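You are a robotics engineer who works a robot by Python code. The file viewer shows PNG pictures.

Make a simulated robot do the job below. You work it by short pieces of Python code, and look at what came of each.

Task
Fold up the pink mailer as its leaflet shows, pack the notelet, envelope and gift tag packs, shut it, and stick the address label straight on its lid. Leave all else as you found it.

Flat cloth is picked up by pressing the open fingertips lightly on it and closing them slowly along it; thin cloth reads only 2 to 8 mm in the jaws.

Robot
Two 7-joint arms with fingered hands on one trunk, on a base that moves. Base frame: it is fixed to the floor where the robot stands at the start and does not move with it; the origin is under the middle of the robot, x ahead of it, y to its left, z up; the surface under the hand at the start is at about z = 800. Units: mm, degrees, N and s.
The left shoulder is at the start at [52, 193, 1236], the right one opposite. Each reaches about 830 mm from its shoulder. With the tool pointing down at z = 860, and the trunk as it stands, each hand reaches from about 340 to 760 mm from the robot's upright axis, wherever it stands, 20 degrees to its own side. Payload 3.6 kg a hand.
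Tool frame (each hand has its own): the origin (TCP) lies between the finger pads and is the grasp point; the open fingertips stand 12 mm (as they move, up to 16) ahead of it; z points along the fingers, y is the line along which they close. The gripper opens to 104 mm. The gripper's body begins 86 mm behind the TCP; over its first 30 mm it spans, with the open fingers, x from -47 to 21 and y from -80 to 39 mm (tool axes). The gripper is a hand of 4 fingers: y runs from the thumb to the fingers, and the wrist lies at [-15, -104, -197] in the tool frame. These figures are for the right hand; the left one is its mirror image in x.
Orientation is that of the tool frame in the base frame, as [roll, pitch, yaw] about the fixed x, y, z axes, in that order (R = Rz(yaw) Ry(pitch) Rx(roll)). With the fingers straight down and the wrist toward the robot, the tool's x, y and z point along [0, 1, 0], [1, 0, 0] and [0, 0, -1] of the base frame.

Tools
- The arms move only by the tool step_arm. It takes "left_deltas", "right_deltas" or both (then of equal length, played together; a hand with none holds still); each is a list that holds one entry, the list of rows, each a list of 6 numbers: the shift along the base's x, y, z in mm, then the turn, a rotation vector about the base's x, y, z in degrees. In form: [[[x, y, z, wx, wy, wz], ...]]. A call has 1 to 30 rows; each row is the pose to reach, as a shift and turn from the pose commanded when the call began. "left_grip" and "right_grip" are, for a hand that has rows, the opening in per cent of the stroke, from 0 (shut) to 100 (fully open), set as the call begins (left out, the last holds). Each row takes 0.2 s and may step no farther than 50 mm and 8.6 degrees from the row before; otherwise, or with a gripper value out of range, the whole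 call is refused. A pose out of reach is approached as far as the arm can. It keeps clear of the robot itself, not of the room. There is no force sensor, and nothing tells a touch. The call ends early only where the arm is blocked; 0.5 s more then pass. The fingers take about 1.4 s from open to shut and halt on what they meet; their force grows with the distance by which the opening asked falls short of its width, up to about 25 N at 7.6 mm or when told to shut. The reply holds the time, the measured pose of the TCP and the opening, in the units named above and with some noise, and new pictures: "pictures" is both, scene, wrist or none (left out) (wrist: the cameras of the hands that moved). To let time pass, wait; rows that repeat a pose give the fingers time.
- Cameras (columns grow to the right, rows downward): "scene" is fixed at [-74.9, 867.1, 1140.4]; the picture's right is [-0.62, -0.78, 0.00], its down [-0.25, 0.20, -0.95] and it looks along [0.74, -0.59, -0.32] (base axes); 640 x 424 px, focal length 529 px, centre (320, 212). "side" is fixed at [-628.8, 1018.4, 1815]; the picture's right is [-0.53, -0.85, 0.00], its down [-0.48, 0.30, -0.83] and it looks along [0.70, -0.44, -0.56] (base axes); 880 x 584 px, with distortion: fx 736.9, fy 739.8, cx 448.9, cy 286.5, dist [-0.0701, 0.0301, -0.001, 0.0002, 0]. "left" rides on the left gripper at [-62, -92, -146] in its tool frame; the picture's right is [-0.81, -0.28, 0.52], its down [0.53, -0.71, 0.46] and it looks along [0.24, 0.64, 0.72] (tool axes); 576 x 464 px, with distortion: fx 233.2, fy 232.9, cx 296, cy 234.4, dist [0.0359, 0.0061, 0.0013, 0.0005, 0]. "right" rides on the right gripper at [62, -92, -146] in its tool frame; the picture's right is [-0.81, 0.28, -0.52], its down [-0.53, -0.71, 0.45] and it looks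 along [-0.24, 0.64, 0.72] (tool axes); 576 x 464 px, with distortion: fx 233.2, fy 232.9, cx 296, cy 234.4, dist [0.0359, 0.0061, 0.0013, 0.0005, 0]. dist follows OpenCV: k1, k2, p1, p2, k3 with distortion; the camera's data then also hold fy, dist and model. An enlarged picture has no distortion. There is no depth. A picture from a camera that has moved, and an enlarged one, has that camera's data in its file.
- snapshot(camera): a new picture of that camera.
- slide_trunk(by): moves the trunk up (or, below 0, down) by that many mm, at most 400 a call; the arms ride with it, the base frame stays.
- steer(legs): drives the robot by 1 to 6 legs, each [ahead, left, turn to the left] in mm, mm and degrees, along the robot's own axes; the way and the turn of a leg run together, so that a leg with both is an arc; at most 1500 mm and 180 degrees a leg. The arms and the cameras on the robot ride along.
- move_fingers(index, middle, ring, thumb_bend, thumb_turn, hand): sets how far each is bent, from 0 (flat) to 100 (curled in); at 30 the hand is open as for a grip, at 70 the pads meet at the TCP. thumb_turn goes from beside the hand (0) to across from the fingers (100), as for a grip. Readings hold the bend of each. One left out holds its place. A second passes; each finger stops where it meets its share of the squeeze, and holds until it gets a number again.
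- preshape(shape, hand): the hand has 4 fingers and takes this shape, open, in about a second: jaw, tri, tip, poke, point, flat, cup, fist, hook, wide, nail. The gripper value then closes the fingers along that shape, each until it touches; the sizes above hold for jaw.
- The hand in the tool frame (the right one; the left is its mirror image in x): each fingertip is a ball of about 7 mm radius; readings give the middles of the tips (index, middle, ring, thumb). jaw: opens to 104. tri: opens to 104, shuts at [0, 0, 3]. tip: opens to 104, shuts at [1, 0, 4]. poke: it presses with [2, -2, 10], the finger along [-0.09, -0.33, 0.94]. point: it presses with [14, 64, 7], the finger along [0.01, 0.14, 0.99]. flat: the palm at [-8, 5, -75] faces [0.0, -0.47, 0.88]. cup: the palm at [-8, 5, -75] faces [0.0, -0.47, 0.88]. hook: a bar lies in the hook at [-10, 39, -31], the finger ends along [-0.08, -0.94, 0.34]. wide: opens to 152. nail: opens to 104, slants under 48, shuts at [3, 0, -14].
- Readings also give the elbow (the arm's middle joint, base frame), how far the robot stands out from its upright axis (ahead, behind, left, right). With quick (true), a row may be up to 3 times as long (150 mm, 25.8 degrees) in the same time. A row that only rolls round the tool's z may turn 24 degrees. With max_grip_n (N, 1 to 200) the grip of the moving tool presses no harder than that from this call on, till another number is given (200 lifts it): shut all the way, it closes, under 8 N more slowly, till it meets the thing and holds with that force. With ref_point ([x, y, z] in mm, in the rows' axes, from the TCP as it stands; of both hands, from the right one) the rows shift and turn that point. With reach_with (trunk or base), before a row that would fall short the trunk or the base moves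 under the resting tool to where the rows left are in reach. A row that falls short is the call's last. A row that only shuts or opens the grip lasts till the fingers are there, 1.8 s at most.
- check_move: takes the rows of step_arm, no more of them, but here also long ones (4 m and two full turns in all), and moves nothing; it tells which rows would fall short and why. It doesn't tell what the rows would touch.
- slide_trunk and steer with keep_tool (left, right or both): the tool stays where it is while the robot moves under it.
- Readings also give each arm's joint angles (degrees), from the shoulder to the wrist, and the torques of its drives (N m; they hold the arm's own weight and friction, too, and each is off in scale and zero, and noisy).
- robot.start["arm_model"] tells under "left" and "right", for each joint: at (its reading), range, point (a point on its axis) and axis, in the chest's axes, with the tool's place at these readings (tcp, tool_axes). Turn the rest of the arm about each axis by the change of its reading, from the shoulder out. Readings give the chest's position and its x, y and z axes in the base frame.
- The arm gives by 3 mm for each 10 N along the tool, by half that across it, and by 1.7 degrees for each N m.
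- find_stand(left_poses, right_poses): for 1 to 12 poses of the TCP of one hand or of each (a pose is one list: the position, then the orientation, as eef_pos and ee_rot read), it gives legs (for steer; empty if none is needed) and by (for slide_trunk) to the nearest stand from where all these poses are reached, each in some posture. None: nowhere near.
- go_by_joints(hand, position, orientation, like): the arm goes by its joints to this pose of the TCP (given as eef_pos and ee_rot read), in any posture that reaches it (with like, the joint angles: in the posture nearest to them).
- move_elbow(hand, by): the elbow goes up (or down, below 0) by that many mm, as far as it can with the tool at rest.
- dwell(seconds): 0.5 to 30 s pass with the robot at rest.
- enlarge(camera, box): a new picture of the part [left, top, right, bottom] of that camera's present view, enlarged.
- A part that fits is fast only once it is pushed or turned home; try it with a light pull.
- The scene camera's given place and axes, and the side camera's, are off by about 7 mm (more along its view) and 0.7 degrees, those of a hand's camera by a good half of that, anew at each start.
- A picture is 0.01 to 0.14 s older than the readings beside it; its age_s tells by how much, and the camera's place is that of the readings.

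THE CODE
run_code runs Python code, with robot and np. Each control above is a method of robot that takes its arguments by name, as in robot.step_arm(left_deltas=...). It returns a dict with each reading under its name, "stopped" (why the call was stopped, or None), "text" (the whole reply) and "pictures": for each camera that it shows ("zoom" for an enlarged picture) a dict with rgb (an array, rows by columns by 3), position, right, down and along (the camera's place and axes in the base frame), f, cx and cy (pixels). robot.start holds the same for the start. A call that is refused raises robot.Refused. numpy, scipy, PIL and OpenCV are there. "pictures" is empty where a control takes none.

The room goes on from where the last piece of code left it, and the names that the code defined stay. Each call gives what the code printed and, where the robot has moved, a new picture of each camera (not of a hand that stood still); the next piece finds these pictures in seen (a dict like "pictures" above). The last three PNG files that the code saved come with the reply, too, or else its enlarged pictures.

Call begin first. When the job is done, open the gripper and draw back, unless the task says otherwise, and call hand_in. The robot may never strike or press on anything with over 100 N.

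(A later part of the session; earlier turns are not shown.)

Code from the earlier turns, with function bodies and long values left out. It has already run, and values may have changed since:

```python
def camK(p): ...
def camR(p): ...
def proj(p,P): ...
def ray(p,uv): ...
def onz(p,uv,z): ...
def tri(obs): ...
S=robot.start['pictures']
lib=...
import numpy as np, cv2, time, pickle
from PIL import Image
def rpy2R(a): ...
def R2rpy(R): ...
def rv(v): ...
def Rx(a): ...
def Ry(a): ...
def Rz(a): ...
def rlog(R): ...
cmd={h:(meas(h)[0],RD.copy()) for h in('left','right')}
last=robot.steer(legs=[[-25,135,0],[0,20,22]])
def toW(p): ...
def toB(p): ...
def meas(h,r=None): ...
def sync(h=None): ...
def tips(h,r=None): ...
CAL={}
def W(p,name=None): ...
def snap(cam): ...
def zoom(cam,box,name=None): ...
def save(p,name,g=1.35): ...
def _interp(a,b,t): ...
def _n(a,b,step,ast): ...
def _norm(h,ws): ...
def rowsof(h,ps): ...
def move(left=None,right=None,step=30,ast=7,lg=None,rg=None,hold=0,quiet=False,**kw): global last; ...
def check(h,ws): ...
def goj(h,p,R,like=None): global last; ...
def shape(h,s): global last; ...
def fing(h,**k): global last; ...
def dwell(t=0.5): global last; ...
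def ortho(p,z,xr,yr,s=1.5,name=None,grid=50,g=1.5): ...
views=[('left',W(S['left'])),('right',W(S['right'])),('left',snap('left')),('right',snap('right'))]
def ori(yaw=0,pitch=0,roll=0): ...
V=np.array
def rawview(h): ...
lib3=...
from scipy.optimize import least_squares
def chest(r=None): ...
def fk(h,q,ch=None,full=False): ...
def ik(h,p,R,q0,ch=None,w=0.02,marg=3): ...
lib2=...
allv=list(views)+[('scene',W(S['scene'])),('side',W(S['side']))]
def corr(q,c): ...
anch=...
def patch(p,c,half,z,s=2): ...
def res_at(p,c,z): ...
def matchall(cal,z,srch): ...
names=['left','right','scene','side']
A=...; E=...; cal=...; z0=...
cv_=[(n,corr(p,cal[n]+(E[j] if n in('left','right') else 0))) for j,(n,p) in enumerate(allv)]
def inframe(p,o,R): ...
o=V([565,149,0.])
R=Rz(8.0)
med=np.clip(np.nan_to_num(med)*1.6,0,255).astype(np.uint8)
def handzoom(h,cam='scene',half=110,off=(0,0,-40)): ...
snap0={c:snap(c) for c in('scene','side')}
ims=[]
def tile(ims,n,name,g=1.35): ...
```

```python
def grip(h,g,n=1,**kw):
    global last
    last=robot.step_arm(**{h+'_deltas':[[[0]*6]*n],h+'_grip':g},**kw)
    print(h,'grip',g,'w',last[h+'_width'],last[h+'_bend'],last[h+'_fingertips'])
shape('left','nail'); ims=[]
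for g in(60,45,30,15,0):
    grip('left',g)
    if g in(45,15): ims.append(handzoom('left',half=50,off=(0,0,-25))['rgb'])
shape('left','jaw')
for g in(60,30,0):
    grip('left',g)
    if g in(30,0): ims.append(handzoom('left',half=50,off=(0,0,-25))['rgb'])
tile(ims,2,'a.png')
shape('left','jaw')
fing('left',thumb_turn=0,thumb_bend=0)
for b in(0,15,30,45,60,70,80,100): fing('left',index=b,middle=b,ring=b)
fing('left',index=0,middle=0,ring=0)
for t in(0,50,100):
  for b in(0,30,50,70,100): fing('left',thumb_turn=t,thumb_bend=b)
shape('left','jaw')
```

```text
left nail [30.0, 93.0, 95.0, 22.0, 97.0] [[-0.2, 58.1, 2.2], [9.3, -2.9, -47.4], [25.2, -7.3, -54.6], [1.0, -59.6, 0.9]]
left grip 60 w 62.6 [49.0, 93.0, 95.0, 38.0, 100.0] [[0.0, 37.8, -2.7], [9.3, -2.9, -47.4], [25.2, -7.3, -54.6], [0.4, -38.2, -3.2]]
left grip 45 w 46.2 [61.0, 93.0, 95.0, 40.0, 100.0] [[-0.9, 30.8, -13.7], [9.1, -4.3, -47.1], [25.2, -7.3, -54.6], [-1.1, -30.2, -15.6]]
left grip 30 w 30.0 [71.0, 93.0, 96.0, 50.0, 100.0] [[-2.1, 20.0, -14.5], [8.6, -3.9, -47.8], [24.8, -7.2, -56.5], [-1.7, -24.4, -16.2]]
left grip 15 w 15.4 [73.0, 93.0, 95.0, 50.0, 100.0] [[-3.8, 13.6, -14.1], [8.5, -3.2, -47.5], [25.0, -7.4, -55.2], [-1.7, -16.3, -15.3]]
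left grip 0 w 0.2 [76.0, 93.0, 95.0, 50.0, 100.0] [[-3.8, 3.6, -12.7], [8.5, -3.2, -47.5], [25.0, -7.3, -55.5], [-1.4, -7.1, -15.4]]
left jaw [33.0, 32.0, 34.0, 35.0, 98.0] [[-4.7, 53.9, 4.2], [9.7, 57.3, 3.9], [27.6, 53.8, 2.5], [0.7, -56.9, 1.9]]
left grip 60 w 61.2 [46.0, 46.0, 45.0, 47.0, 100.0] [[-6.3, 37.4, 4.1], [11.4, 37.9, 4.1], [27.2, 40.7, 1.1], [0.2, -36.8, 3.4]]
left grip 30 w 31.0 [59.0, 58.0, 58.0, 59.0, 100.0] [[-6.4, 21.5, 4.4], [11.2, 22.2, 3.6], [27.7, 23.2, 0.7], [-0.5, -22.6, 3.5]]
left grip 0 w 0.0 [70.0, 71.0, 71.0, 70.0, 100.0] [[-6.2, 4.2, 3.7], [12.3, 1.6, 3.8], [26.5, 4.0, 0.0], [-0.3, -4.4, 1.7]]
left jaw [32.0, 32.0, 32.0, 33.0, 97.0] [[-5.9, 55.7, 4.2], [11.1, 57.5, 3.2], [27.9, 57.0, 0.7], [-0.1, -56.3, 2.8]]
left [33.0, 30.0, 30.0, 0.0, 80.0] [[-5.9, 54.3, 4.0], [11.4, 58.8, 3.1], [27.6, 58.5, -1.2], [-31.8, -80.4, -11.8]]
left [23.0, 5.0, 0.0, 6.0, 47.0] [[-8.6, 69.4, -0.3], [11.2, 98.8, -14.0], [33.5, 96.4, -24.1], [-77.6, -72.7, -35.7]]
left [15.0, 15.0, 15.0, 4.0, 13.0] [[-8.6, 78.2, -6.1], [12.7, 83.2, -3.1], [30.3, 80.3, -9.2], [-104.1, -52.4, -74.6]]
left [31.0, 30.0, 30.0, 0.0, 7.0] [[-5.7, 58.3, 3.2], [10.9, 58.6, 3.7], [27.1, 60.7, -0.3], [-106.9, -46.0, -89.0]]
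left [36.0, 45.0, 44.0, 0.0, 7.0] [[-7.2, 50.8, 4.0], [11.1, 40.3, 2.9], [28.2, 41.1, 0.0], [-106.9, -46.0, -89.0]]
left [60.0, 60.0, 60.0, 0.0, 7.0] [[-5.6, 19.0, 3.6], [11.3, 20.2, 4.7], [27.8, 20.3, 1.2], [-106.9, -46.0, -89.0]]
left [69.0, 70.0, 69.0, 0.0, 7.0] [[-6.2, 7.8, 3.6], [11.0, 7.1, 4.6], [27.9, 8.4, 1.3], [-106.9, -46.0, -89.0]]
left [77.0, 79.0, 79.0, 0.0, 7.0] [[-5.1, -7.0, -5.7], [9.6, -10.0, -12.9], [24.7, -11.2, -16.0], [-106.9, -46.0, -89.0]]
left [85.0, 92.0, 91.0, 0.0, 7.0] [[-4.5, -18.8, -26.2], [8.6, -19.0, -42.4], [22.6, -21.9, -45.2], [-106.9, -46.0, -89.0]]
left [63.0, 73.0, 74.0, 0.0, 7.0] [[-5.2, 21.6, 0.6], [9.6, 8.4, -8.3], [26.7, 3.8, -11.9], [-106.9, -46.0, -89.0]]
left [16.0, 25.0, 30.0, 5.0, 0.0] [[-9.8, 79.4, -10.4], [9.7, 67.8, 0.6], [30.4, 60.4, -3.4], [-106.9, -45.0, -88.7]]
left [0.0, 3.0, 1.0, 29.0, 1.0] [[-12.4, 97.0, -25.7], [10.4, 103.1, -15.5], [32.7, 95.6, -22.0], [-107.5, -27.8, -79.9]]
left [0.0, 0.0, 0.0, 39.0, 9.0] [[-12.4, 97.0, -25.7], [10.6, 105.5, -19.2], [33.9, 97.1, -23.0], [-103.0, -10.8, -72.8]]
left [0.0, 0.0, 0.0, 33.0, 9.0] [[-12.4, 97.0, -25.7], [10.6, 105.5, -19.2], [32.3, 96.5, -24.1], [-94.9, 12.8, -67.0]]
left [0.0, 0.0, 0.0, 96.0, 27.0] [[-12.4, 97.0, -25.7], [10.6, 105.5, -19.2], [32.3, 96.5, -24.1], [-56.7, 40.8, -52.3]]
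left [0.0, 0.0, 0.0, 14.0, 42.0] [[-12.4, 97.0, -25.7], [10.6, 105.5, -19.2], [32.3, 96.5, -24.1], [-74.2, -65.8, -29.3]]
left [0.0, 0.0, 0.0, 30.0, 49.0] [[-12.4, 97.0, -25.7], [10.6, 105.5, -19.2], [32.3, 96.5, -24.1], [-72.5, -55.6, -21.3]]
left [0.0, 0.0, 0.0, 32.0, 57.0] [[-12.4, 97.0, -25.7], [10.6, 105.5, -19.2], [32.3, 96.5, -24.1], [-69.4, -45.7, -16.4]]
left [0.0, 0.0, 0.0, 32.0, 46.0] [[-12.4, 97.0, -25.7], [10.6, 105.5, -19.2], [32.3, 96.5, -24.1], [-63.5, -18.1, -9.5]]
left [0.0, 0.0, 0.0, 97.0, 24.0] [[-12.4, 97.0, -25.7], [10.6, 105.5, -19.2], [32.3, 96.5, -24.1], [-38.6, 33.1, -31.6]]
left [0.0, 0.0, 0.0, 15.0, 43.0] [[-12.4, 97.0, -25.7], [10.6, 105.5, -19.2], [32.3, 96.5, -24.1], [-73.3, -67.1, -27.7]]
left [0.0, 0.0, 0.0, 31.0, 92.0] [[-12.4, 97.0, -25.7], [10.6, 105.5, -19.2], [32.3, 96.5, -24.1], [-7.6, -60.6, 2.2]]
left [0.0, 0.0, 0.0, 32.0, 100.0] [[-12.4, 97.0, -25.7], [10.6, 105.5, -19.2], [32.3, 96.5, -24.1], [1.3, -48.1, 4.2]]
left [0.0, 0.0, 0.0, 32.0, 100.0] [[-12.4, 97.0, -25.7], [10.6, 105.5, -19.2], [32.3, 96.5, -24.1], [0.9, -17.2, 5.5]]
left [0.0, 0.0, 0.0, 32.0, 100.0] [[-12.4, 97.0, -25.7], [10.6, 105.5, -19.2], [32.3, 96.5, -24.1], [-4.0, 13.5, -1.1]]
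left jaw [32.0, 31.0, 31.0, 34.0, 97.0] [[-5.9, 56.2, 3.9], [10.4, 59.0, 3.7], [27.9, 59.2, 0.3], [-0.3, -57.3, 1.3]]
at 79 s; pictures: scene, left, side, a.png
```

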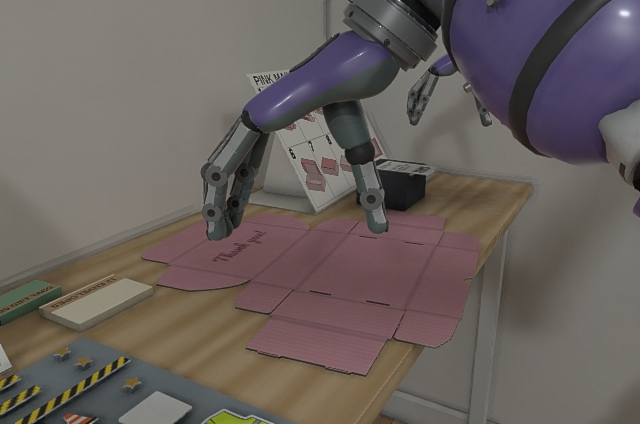

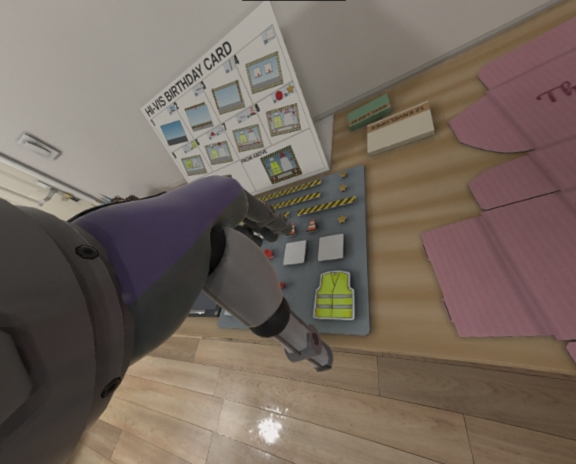

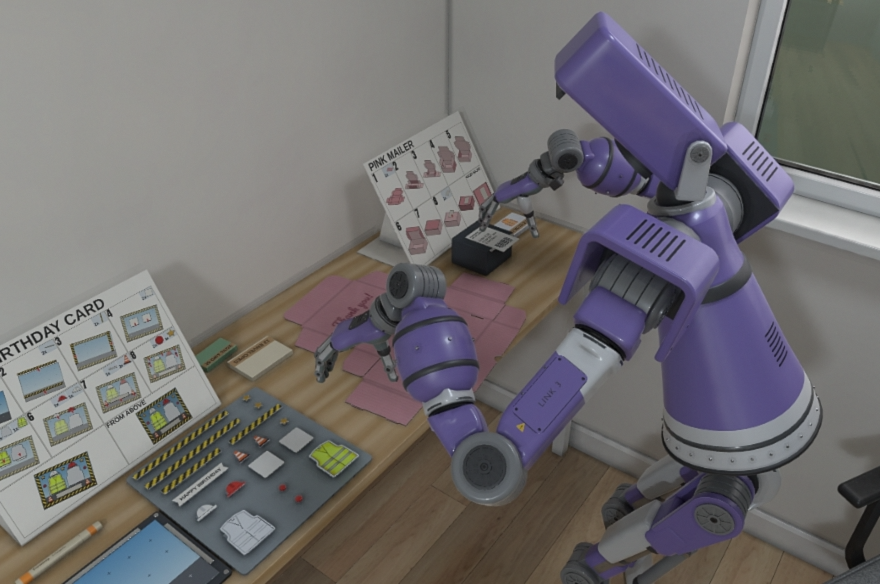

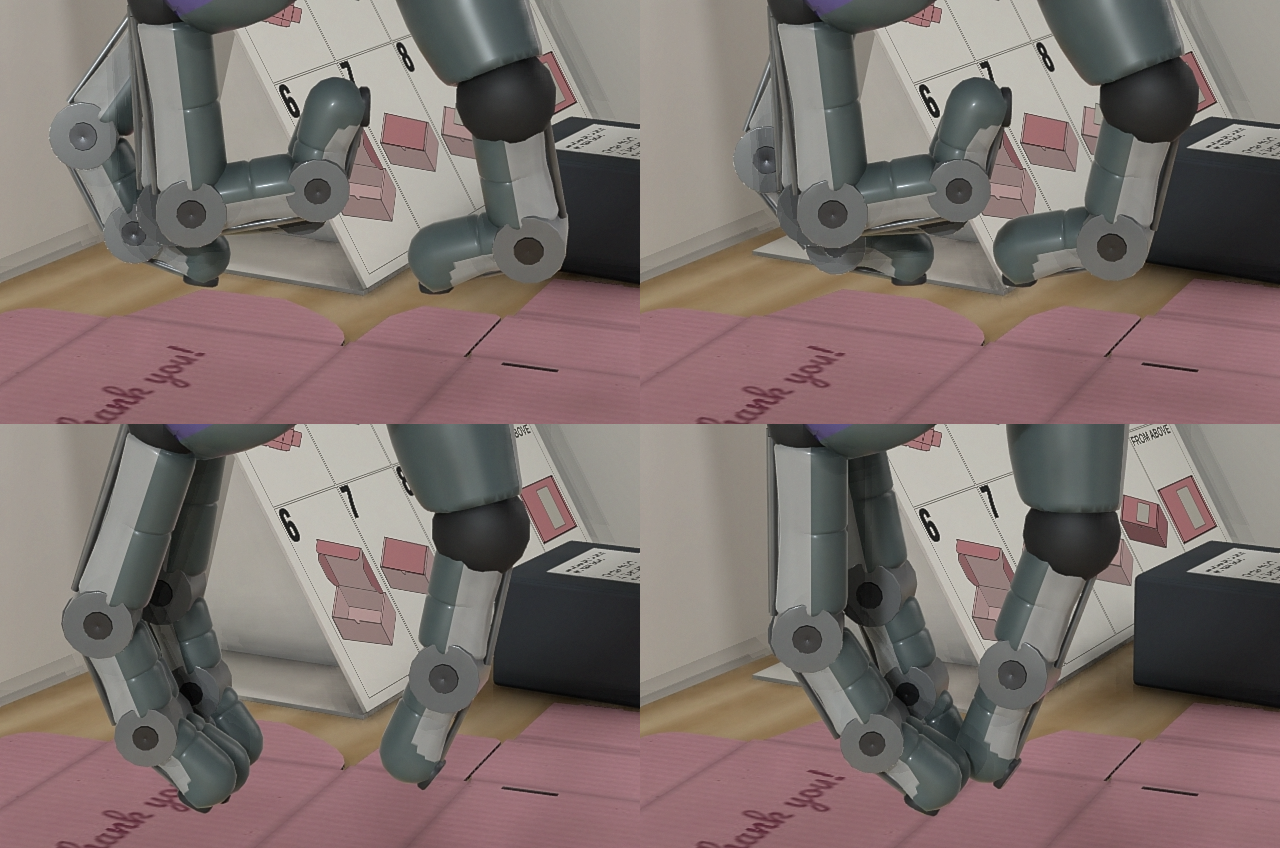

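```python
lib4=r'''
PAN={}
def _add(n,par,hp,out,poly): PAN[n]=dict(par=par,hp=V(hp,float),out=V(out,float),poly=V(poly,float))
_add('base',None,(0,0),(1,0),[(-76.5,-119),(-76.5,119),(76.5,119),(76.5,-119)])
_add('F','base',(-76.5,0),(-1,0),[(-76.5,-115.5),(-147.5,-115.5),(-147.5,115.5),(-76.5,115.5)])
_add('B','base',(76.5,0),(1,0),[(76.5,-115.5),(146.5,-115.5),(146.5,115.5),(76.5,115.5)])
_add('Lid','B',(146.5,0),(1,0),[(146.5,-106),(296,-106),(296,106),(146.5,106)])
_add('Tuck','Lid',(296,0),(1,0),[(296,-102.5),(348,-102),(358,-97),(363,-85),(363,85),(358,97),(348,102),(296,102.5)])
for s,n in((1,'L'),(-1,'R')):
    m=V([1,s])
    _add('F'+n,'F',(0,115.5*s),(0,s),V([(-80,115.5),(-80,187.5),(-129,187.5),(-142,163),(-145,115.5)])*m)
    _add('B'+n,'B',(0,115.5*s),(0,s),V([(80,115.5),(80,187.5),(129,187.5),(141,163),(144,115.5)])*m)
    _add('S'+n,'base',(0,119*s),(0,s),V([(-78,119),(-78,189),(78,189),(78,119)])*m)
    _add('T'+n,'S'+n,(0,189*s),(0,s),V([(-73.5,189),(-73.5,196),(73.5,196),(73.5,189)])*m)
    _add('I'+n,'T'+n,(0,196*s),(0,s),V([(-73.5,196),(-71,265),(-54,265),(-52,268),(-29,268),(-27,265),(27,265),(29,268),(52,268),(54,265),(71,265),(73.5,196)])*m)
    _add('W'+n,'Lid',(0,106*s),(0,s),V([(149.5,106),(155,122),(170,138),(210,167),(225,169),(268,168),(288,106)])*m)
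HZ=1.5
box=dict(u=565.1,v=144.5,yaw=8.05,z=800.,rx=0.,ry=0.,**{n:0. for n in PAN if n!='base'})
def Tp(n,st):
    if n=='base': return Rz(st['yaw'])@Ry(st['ry'])@Rx(st['rx']),V([st['u'],st['v'],st['z']])
    p=PAN[n];R,t=Tp(p['par'],st); ax=np.cross(np.r_[p['out'],0],[0,0,1]); Q=rv(ax*st[n]); h=np.r_[p['hp'],HZ]
    return R@Q,t+R@(h-Q@h)
def PP(n,a,b,z=3,st=None,**ov):
    st=dict(st or box,**ov);R,t=Tp(n,st); return R@V([a,b,z],float)+t
def M(a,b,z): return V([box['u'],box['v'],800.])+Rz(box['yaw'])@V([a,b,z],float)
def toM(p): return (np.asarray(p)-V([box['u'],box['v'],800.]))@Rz(box['yaw'])
def oM(yaw=0,pitch=0,roll=0): return ori(yaw+box['yaw'],pitch,roll)
def overlay(p,st=None,g=1.35,sc=1,only=None,z=3):
    st=st or box
    im=np.clip(np.asarray(p['rgb']).astype(float)*g,0,255).astype(np.uint8)
    if sc!=1: im=cv2.resize(im,None,fx=sc,fy=sc,interpolation=cv2.INTER_CUBIC)
    im=np.ascontiguousarray(im)
    def line(P,col):
        for i in range(len(P)-1):
            uv=(proj(p,np.linspace(P[i],P[i+1],6))+.5)*sc-.5
            if (abs(uv)>5000).any(): continue
            cv2.polylines(im,[np.round(uv*16).astype(np.int32)],False,col,1,cv2.LINE_AA,4)
    for n,q in PAN.items():
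        if only and n not in only: continue
        R,t=Tp(n,st);P=np.c_[q['poly'],np.full(len(q['poly']),z)]@R.T+t
        line(np.r_[P,P[:1]],(0,255,0))
    R,t=Tp('base',st)
    for a in(-40.5,40.5):
        for b in(-112,112): line(V([(a-15.5,b,3),(a+15.5,b,3)])@R.T+t,(0,255,255))
    return im
def fitbox(obs,free,apply=True):
    # obs: (pic,(panel,a,b[,z]),uv)
    def f(x):
        st=dict(box,**dict(zip(free,x)))
        return np.concatenate([proj(p,PP(*k,st=st))[0]-V(uv) for p,k,uv in obs]+[0.002*(x-x0)])
    x0=V([box[k] for k in free],float); s=least_squares(f,x0,loss='soft_l1',f_scale=3)
    print({k:round(float(v),1) for k,v in zip(free,s.x)},'res',s.fun[:2*len(obs)])
    if apply: box.update({k:float(v) for k,v in zip(free,s.x)})
def zat(cam,c,half,name=None):
    s=snap0[cam] if cam in snap0 else snap(cam); c=V(c,float); uv=proj(s,c)[0]
    d=(c-s['position'])@s['along']; hh=half*s['f']/d; H,Wd=s['rgb'].shape[:2]
    hh=min(hh,H/2-1);ww=hh*Wd/H
    x0=np.clip(uv[0]-ww,0,Wd-2*ww);y0=np.clip(uv[1]-hh,0,H-2*hh)
    return zoom(cam,[x0,y0,x0+2*ww,y0+2*hh],name)
def out(im,name): Image.fromarray(im).save(name)
'''
exec(lib4)
open('lib.py','w').write(lib+lib2+lib3+lib4)
tile([overlay(cv_[-2][1]),overlay(cv_[-7][1])],2,'a.png',1)
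# table edge
p=cv_[6][1];print(cv_[6][0]); 
out(np.vstack([ortho(cv_[k][1],800,(380,480),(-300,700),1.0) for k in (2,4,5,6,7,15,16)]),'b.png')
```

```text
left
at 79 s; pictures: a.png, b.png
```

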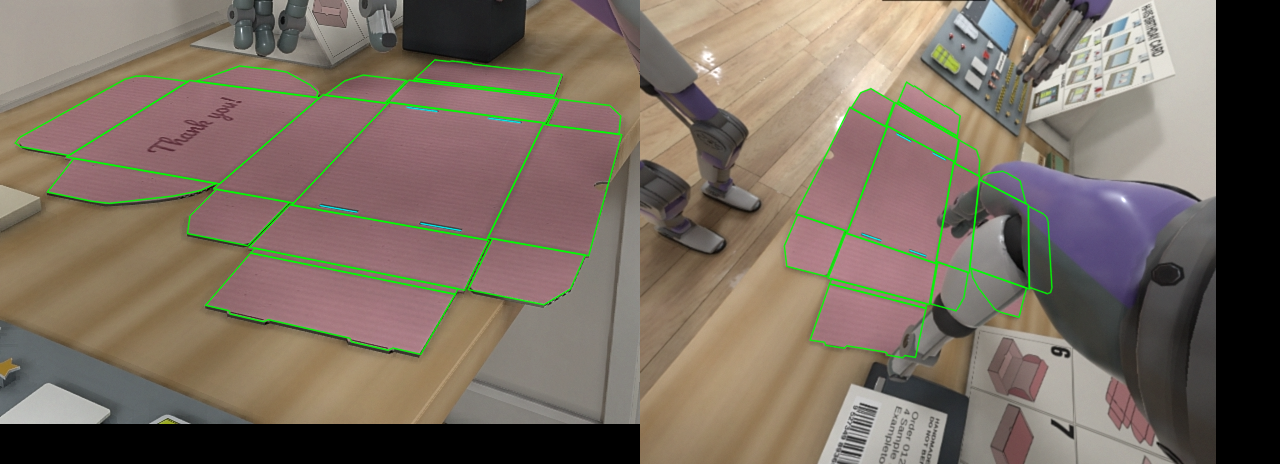

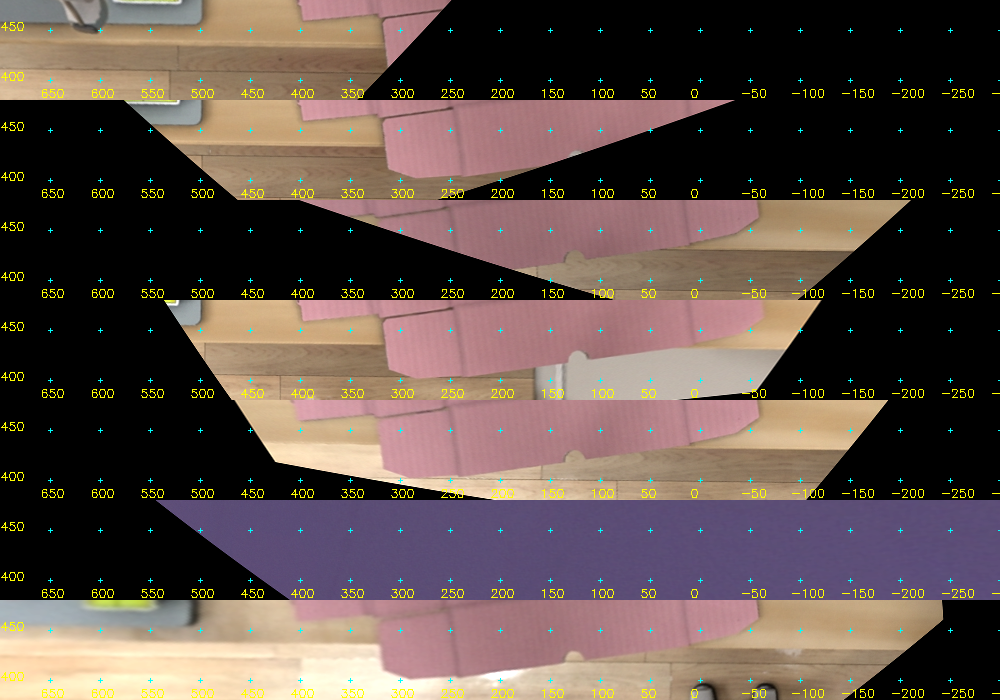

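```python
move(left=((450,470,950),ori(-10)),right=(M(15,-20,100),oM(70)),step=45,rg=100)
move(right=(M(15,-20,25),oM(70)),step=25,hold=2)
for z in(18,15,13,11,9):
    move(right=(M(15,-20,z),oM(70)),hold=2)
    print(z,toM(tips('right'))[:,2],last['right_joint torques'],last['right_bend'])
```

```text
left at [449.6 470.4 950.4] err [-0.4  0.4  0.4] [ 0.3 -0.2  0.4] w 97.8 J [ 14  56   8 127  51 -74  18]
right at [583.4 127.4 900.4] err [0.6 0.6 0.4] [0.1 0.3 0.2] w 103.8 J [ 73  20 -48  72  73 -73 -45]
right at [583.2 127.1 824.7] err [ 0.5  0.3 -0.3] [0.1 0.3 0.1] w 103.8 J [ 68  16 -49  63  72 -66 -54]
right at [582.5 126.4 818.6] err [-0.2 -0.4  0.6] [0.1 0.3 0.2] w 103.8 J [ 68  16 -49  62  72 -66 -55]
18 [15.3 14.4 19.3 17.3] [15.67, 0.14, 2.49, 8.39, 0.4, 0.35, -0.01] [30.0, 30.0, 30.0, 30.0, 97.0]
right at [581.2 126.9 816.4] err [-1.5  0.1  1.4] [0.1 0.3 0.1] w 103.8 J [ 68  16 -49  61  72 -65 -55]
15 [13.1 12.2 17.1 15.1] [15.55, 0.43, 2.32, 7.95, 0.44, 0.32, -0.1] [30.0, 30.0, 30.0, 30.0, 97.0]
right at [582.4 126.6 813.6] err [-0.4 -0.2  0.6] [0.4 0.  0. ] w 103.6 J [ 68  16 -49  61  72 -65 -56]
13 [10.7  9.9 14.8 11.9] [15.01, 0.3, 1.42, 7.79, 0.15, 0.18, -0.01] [30.0, 30.0, 30.0, 30.0, 97.0]
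right at [583.9 127.5 814.1] err [1.2 0.7 3.1] [ 0.6 -0.   0. ] w 103.2 J [ 68  16 -48  60  72 -65 -56]
11 [11.4 10.7 15.5 12.2] [13.36, 0.24, 0.87, 6.85, -0.12, 0.28, -0.1] [30.0, 31.0, 30.0, 30.0, 97.0]
right at [582.6 128.1 813.6] err [-0.2  1.3  4.6] [ 1.  -0.2  0.3] w 104.2 J [ 67  16 -48  60  73 -64 -57]
9 [11.3 11.8 15.4 11.3] [13.59, -0.55, -0.07, 5.71, -0.39, 0.27, -0.01] [30.0, 30.0, 30.0, 30.0, 97.0]
at 87 s; pictures: scene, right, left, side
```

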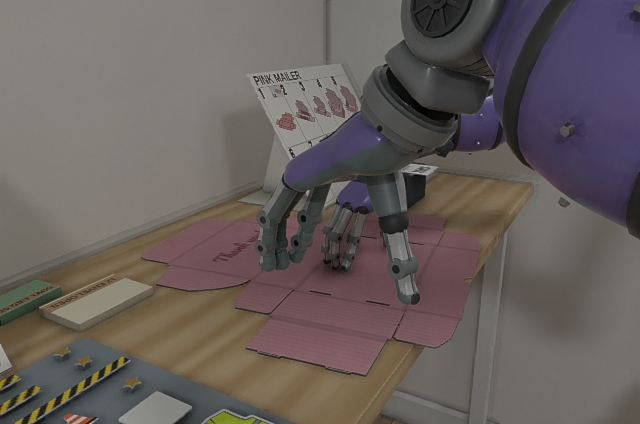

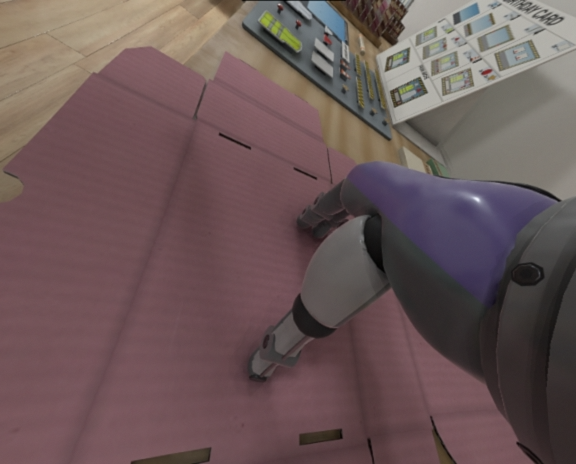

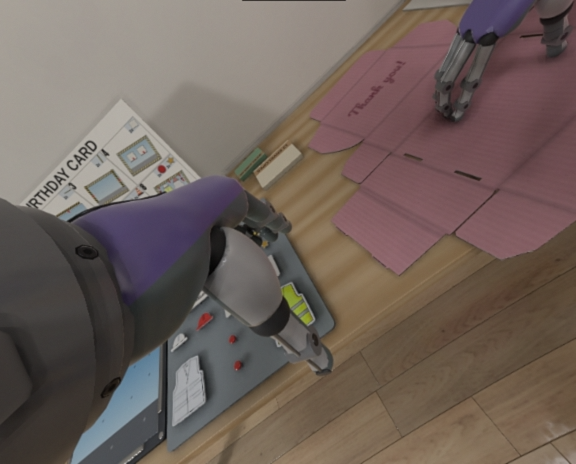

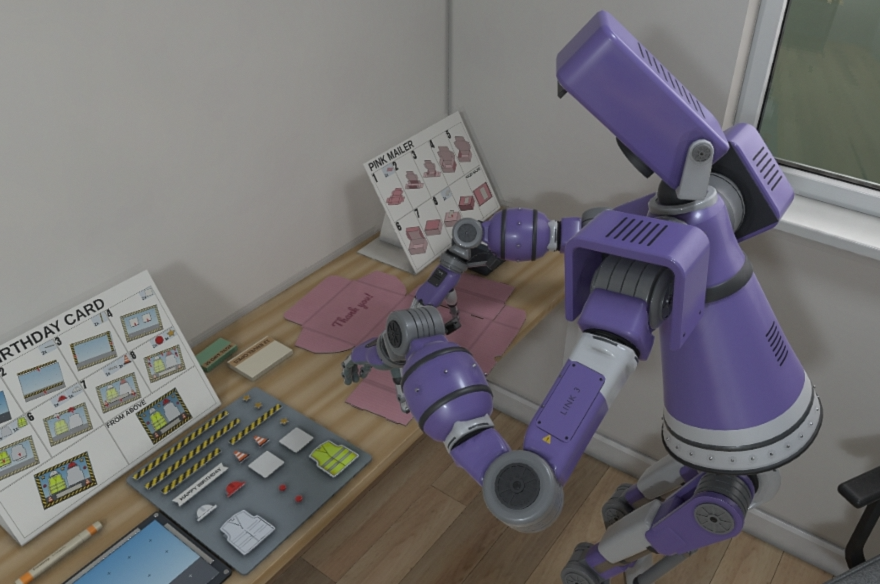

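```python
def dragpath(h,u,v,yaw,n=8):
    p,R=cmd[h]; o0=V([box['u'],box['v'],0]); o1=V([u,v,0]); dy=yaw-box['yaw']
    return [(o0+(o1-o0)*t+Rz(dy*t)@(p-o0),Rz(dy*t)@R) for t in np.linspace(0,1,n+1)[1:]]
move(right=dragpath('right',522,175,-0.5,10),hold=2)
box.update(u=522,v=175,yaw=-0.5)
def look(cams=('scene','side','left','right'),c=None,half=190,name='a.png',only=None,ov=True):
    global PIC
    PIC={}
    for cam in cams:
        if cam in('scene','side'): PIC[cam]=zat(cam,M(30,0,40) if c is None else c,half*(0.85 if cam=='scene' else 1.1))
        else: PIC[cam]=snap(cam)
    ims=[overlay(PIC[k],only=only) if ov else np.clip(PIC[k]['rgb']*1.35,0,255).astype(np.uint8) for k in cams]
    tile(ims,2,name,1)
look()
```

```text
right at [539.2 156.7 813.3] err [2.4 1.9 4.3] [ 1.  -0.6 -0.2] w 103.0 J [ 61  20 -52  80  61 -60 -32]
at 89 s; pictures: scene, right, side, a.png
```

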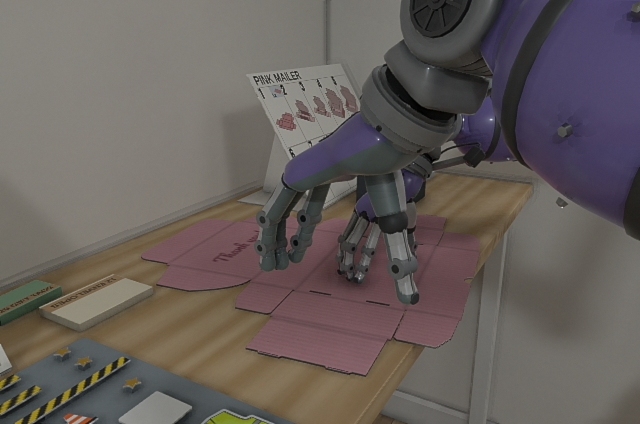

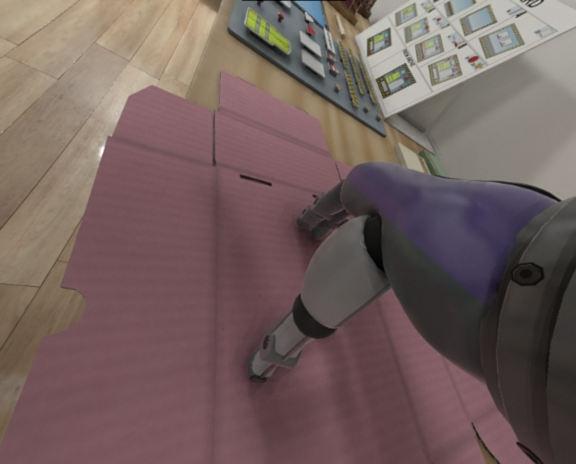

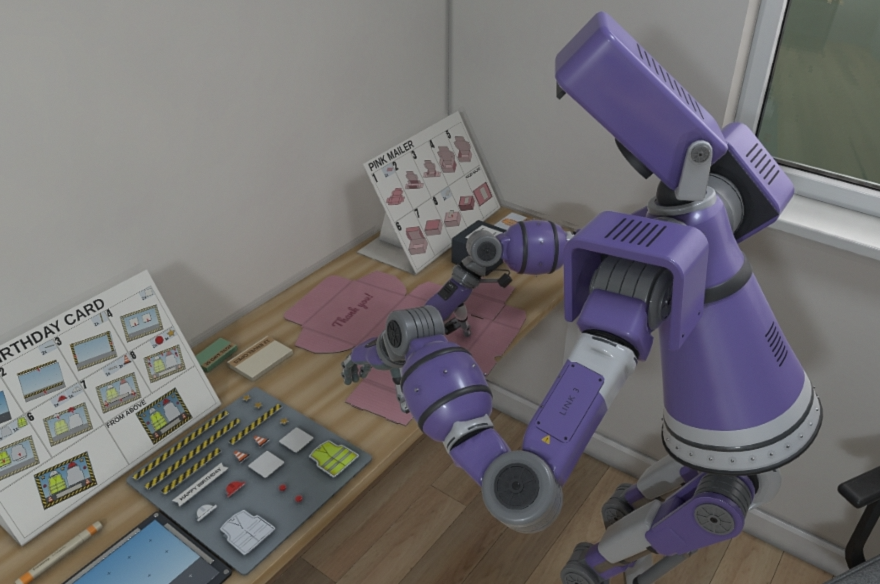

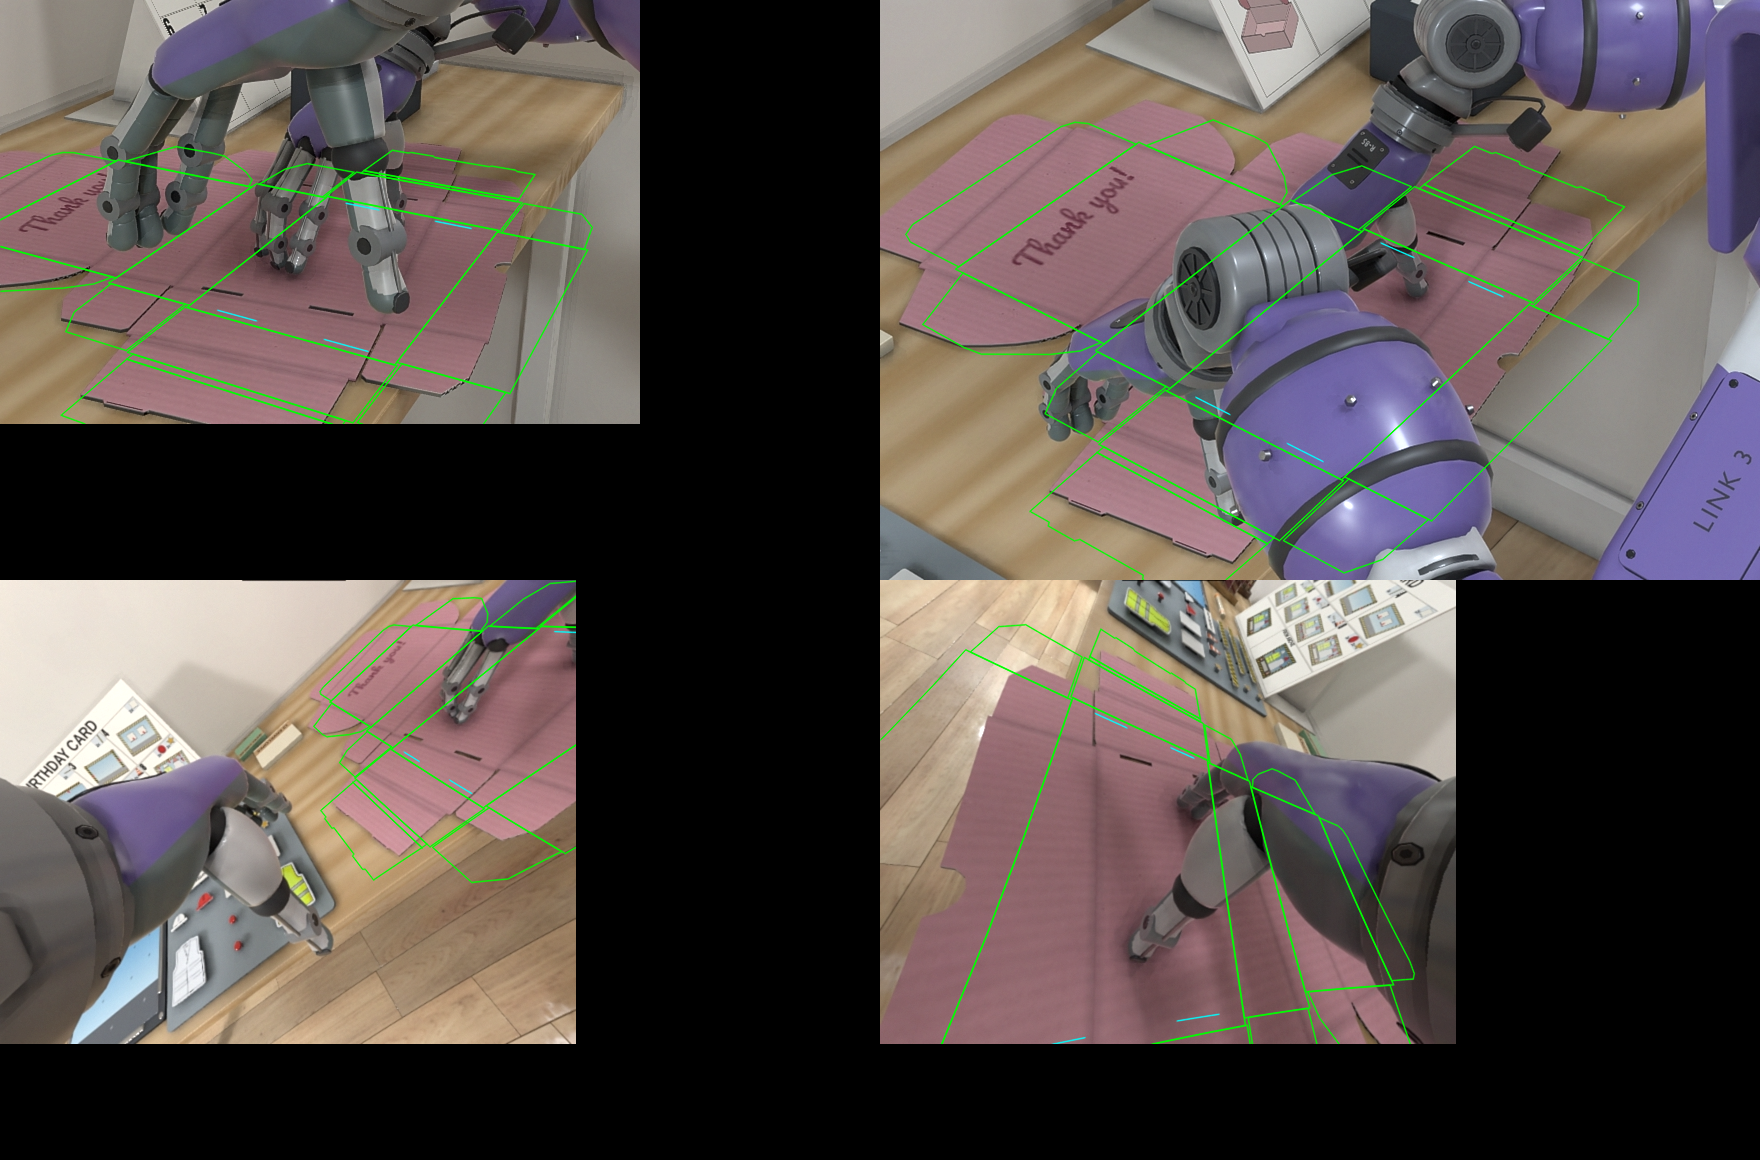

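```python
box.update(u=565.1,v=144.5,yaw=8.05)
def tp(P,R,t): return (np.asarray(P,float)-R@V(t,float),R)
p,R=cmd['right']
move(right=[(p+[0,0,20],R),(M(25,-30,28),oM(75))],hold=1)
move(right=(M(25,-30,9),oM(75)),step=8,hold=1)
shape('left','nail'); grip('left',45); dwell(0.5)
tL=V(last['left_fingertips'][3]); print(tL)
Rl=oM(-20,35)
print(check('left',[tp(M(-180,88,60),Rl,tL),tp(M(-180,88,-14),Rl,tL)])[:600])
move(left=[tp(M(-180,88,80),Rl,tL)],step=40)
move(left=[tp(M(-175,88,-14),Rl,tL)],step=25,hold=2)
print(toM(tips('left')))
look(c=M(-100,60,20),half=130)
```

```text
right at [595.1 115.5 828.1] err [ 1.1 -2.8  0.1] [-0.2 -0.2  0. ] w 103.9 J [ 72  15 -50  56  76 -69 -63]
right at [596.  116.7 813.7] err [ 2.  -1.6  4.7] [ 0.8 -0.4  0.1] w 103.5 J [ 71  14 -49  52  77 -67 -66]
left nail [30.0, 90.0, 93.0, 33.0, 97.0] [[0.6, 57.9, 1.5], [9.6, -2.8, -42.5], [25.2, -7.2, -50.8], [-0.3, -59.0, 1.2]]
left grip 45 w 46.6 [61.0, 93.0, 95.0, 39.0, 100.0] [[-0.6, 30.2, -13.8], [8.9, -4.2, -46.6], [24.4, -7.3, -54.7], [-1.3, -31.1, -15.8]]
[ -1.3 -31.1 -15.8]
every row is in reach
left fingertips at the last pose, as now bent (base frame): [[318.0, 343.0, 821.0], [270.0, 344.0, 828.0], [260.0, 358.0, 833.0], [269.0, 333.0, 786.0]]
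left at [410.7 201.1 887.1] err [2.1 0.5 2.2] [ 0.  -0.3  0.5] w 46.5 J [ -6  10 -26 132 -31 -35  28]
left at [417.2 202.2 791.2] err [3.7 1.  0.3] [ 0.  -0.3  0.4] w 46.5 J [ -6   7 -22 112 -46 -17  45]
[[-122.8   71.6   19.9]
 [-164.    96.3   26.8]
 [-165.6  113.3   31.7]
 [-171.3   88.2  -13.9]]
at 99 s; pictures: scene, right, left, side, a.png
```

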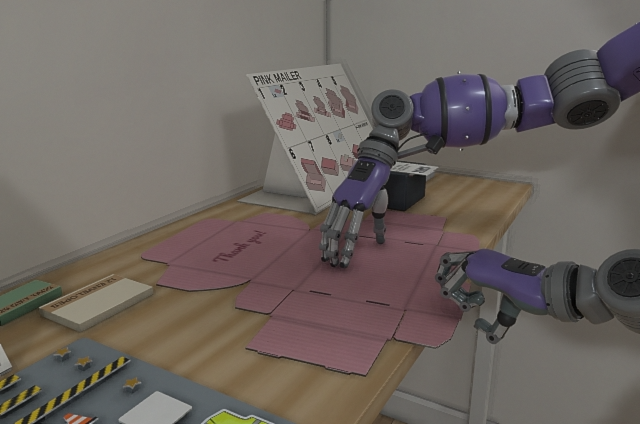

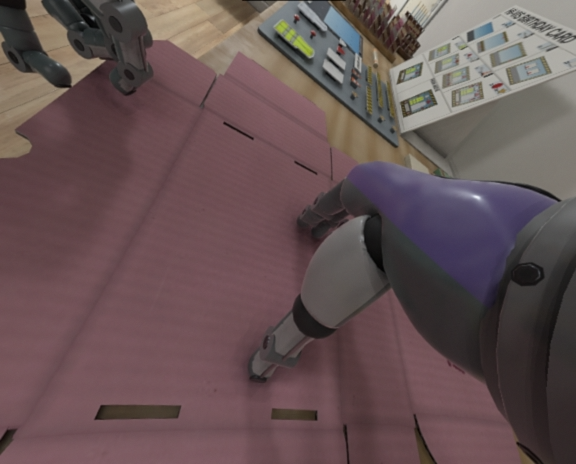

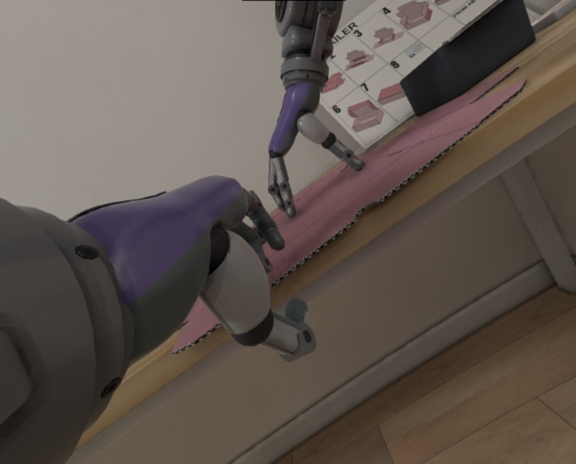

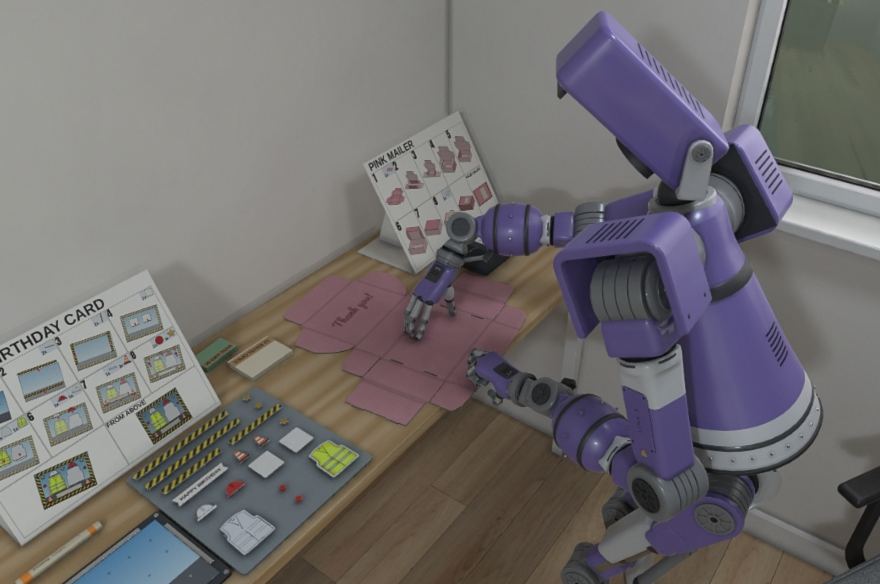

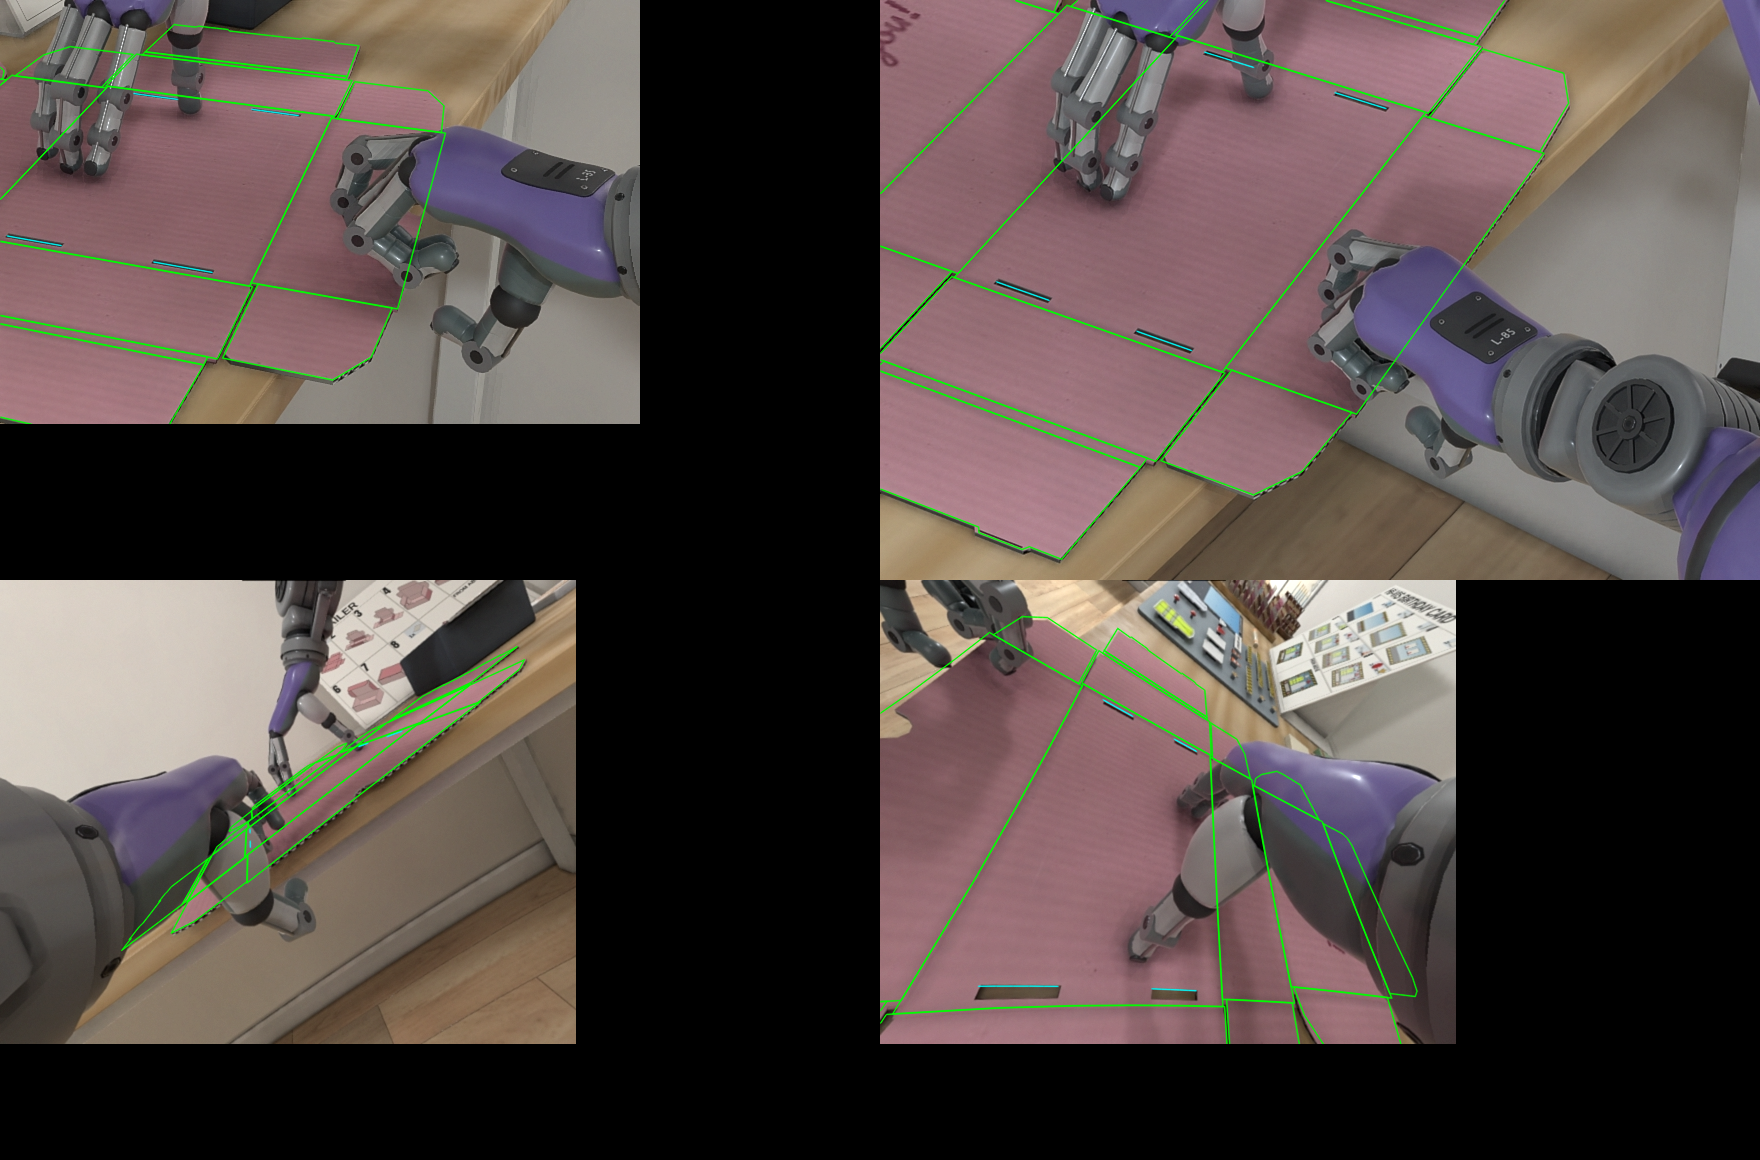

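```python
def look(cams=('scene','side','left','right'),c=None,half=190,name='a.png',only=None,ov=True):
    global PIC
    PIC={}
    for cam in cams:
        if cam in('scene','side'): PIC[cam]=zat(cam,M(30,0,40) if c is None else c,half)
        else: PIC[cam]=snap(cam)
    show(only,ov,name)
def rs(p,w):
    q=dict(p);s=w/p['rgb'].shape[1]
    q['rgb']=cv2.resize(np.asarray(p['rgb']).astype(np.uint8),None,fx=s,fy=s,interpolation=cv2.INTER_AREA if s<1 else cv2.INTER_CUBIC)
    q['f']=p['f']*s;q['fy']=p.get('fy',p['f'])*s;q['cx']=(p['cx']+.5)*s-.5;q['cy']=(p['cy']+.5)*s-.5
    return q
def show(only=None,ov=True,name='a.png'):
    if 'side' in PIC and PIC['side']['rgb'].shape[1]!=640: PIC['side']=rs(PIC['side'],640)
    ims=[overlay(p,only=only) if ov else np.clip(p['rgb']*1.35,0,255).astype(np.uint8) for p in PIC.values()]
    tile(ims,2,name,1)
def Fpose(th,r=59,b=88):
    return tp(PP('F',-76.5-r,b,-7,F=th),oM(-20,35-25*max(th,0)/90),tL)
move(left=[tp(M(-138,88,-13),Rl,tL)],step=12,hold=1)
move(left=[Fpose(t) for t in range(0,91,9)],hold=2)
box['F']=90
look(c=M(-50,40,30),half=130,name='b.png')
move(left=[Fpose(t) for t in(80,70,60,50,40)],hold=3)
look(c=M(-50,40,30),half=130)
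```

```text
left at [448.9 207.6 794.4] err [-1.3  1.1  2.5] [-0.1 -0.3  0.4] w 46.5 J [  1  10 -24 110 -41 -20  44]
left at [498.  214.1 848.8] err [-3.5  0.1 -1.5] [ 0.2 -0.   0.2] w 46.5 J [ 29  17 -31 116  -1 -70  26]
left at [461.3 208.9 832.1] err [0. 1. 1.] [-0.  -0.2  0.5] w 46.6 J [ 12  18 -32 120 -20 -48  34]
at 105 s; pictures: scene, right, left, side, b.png, a.png
```

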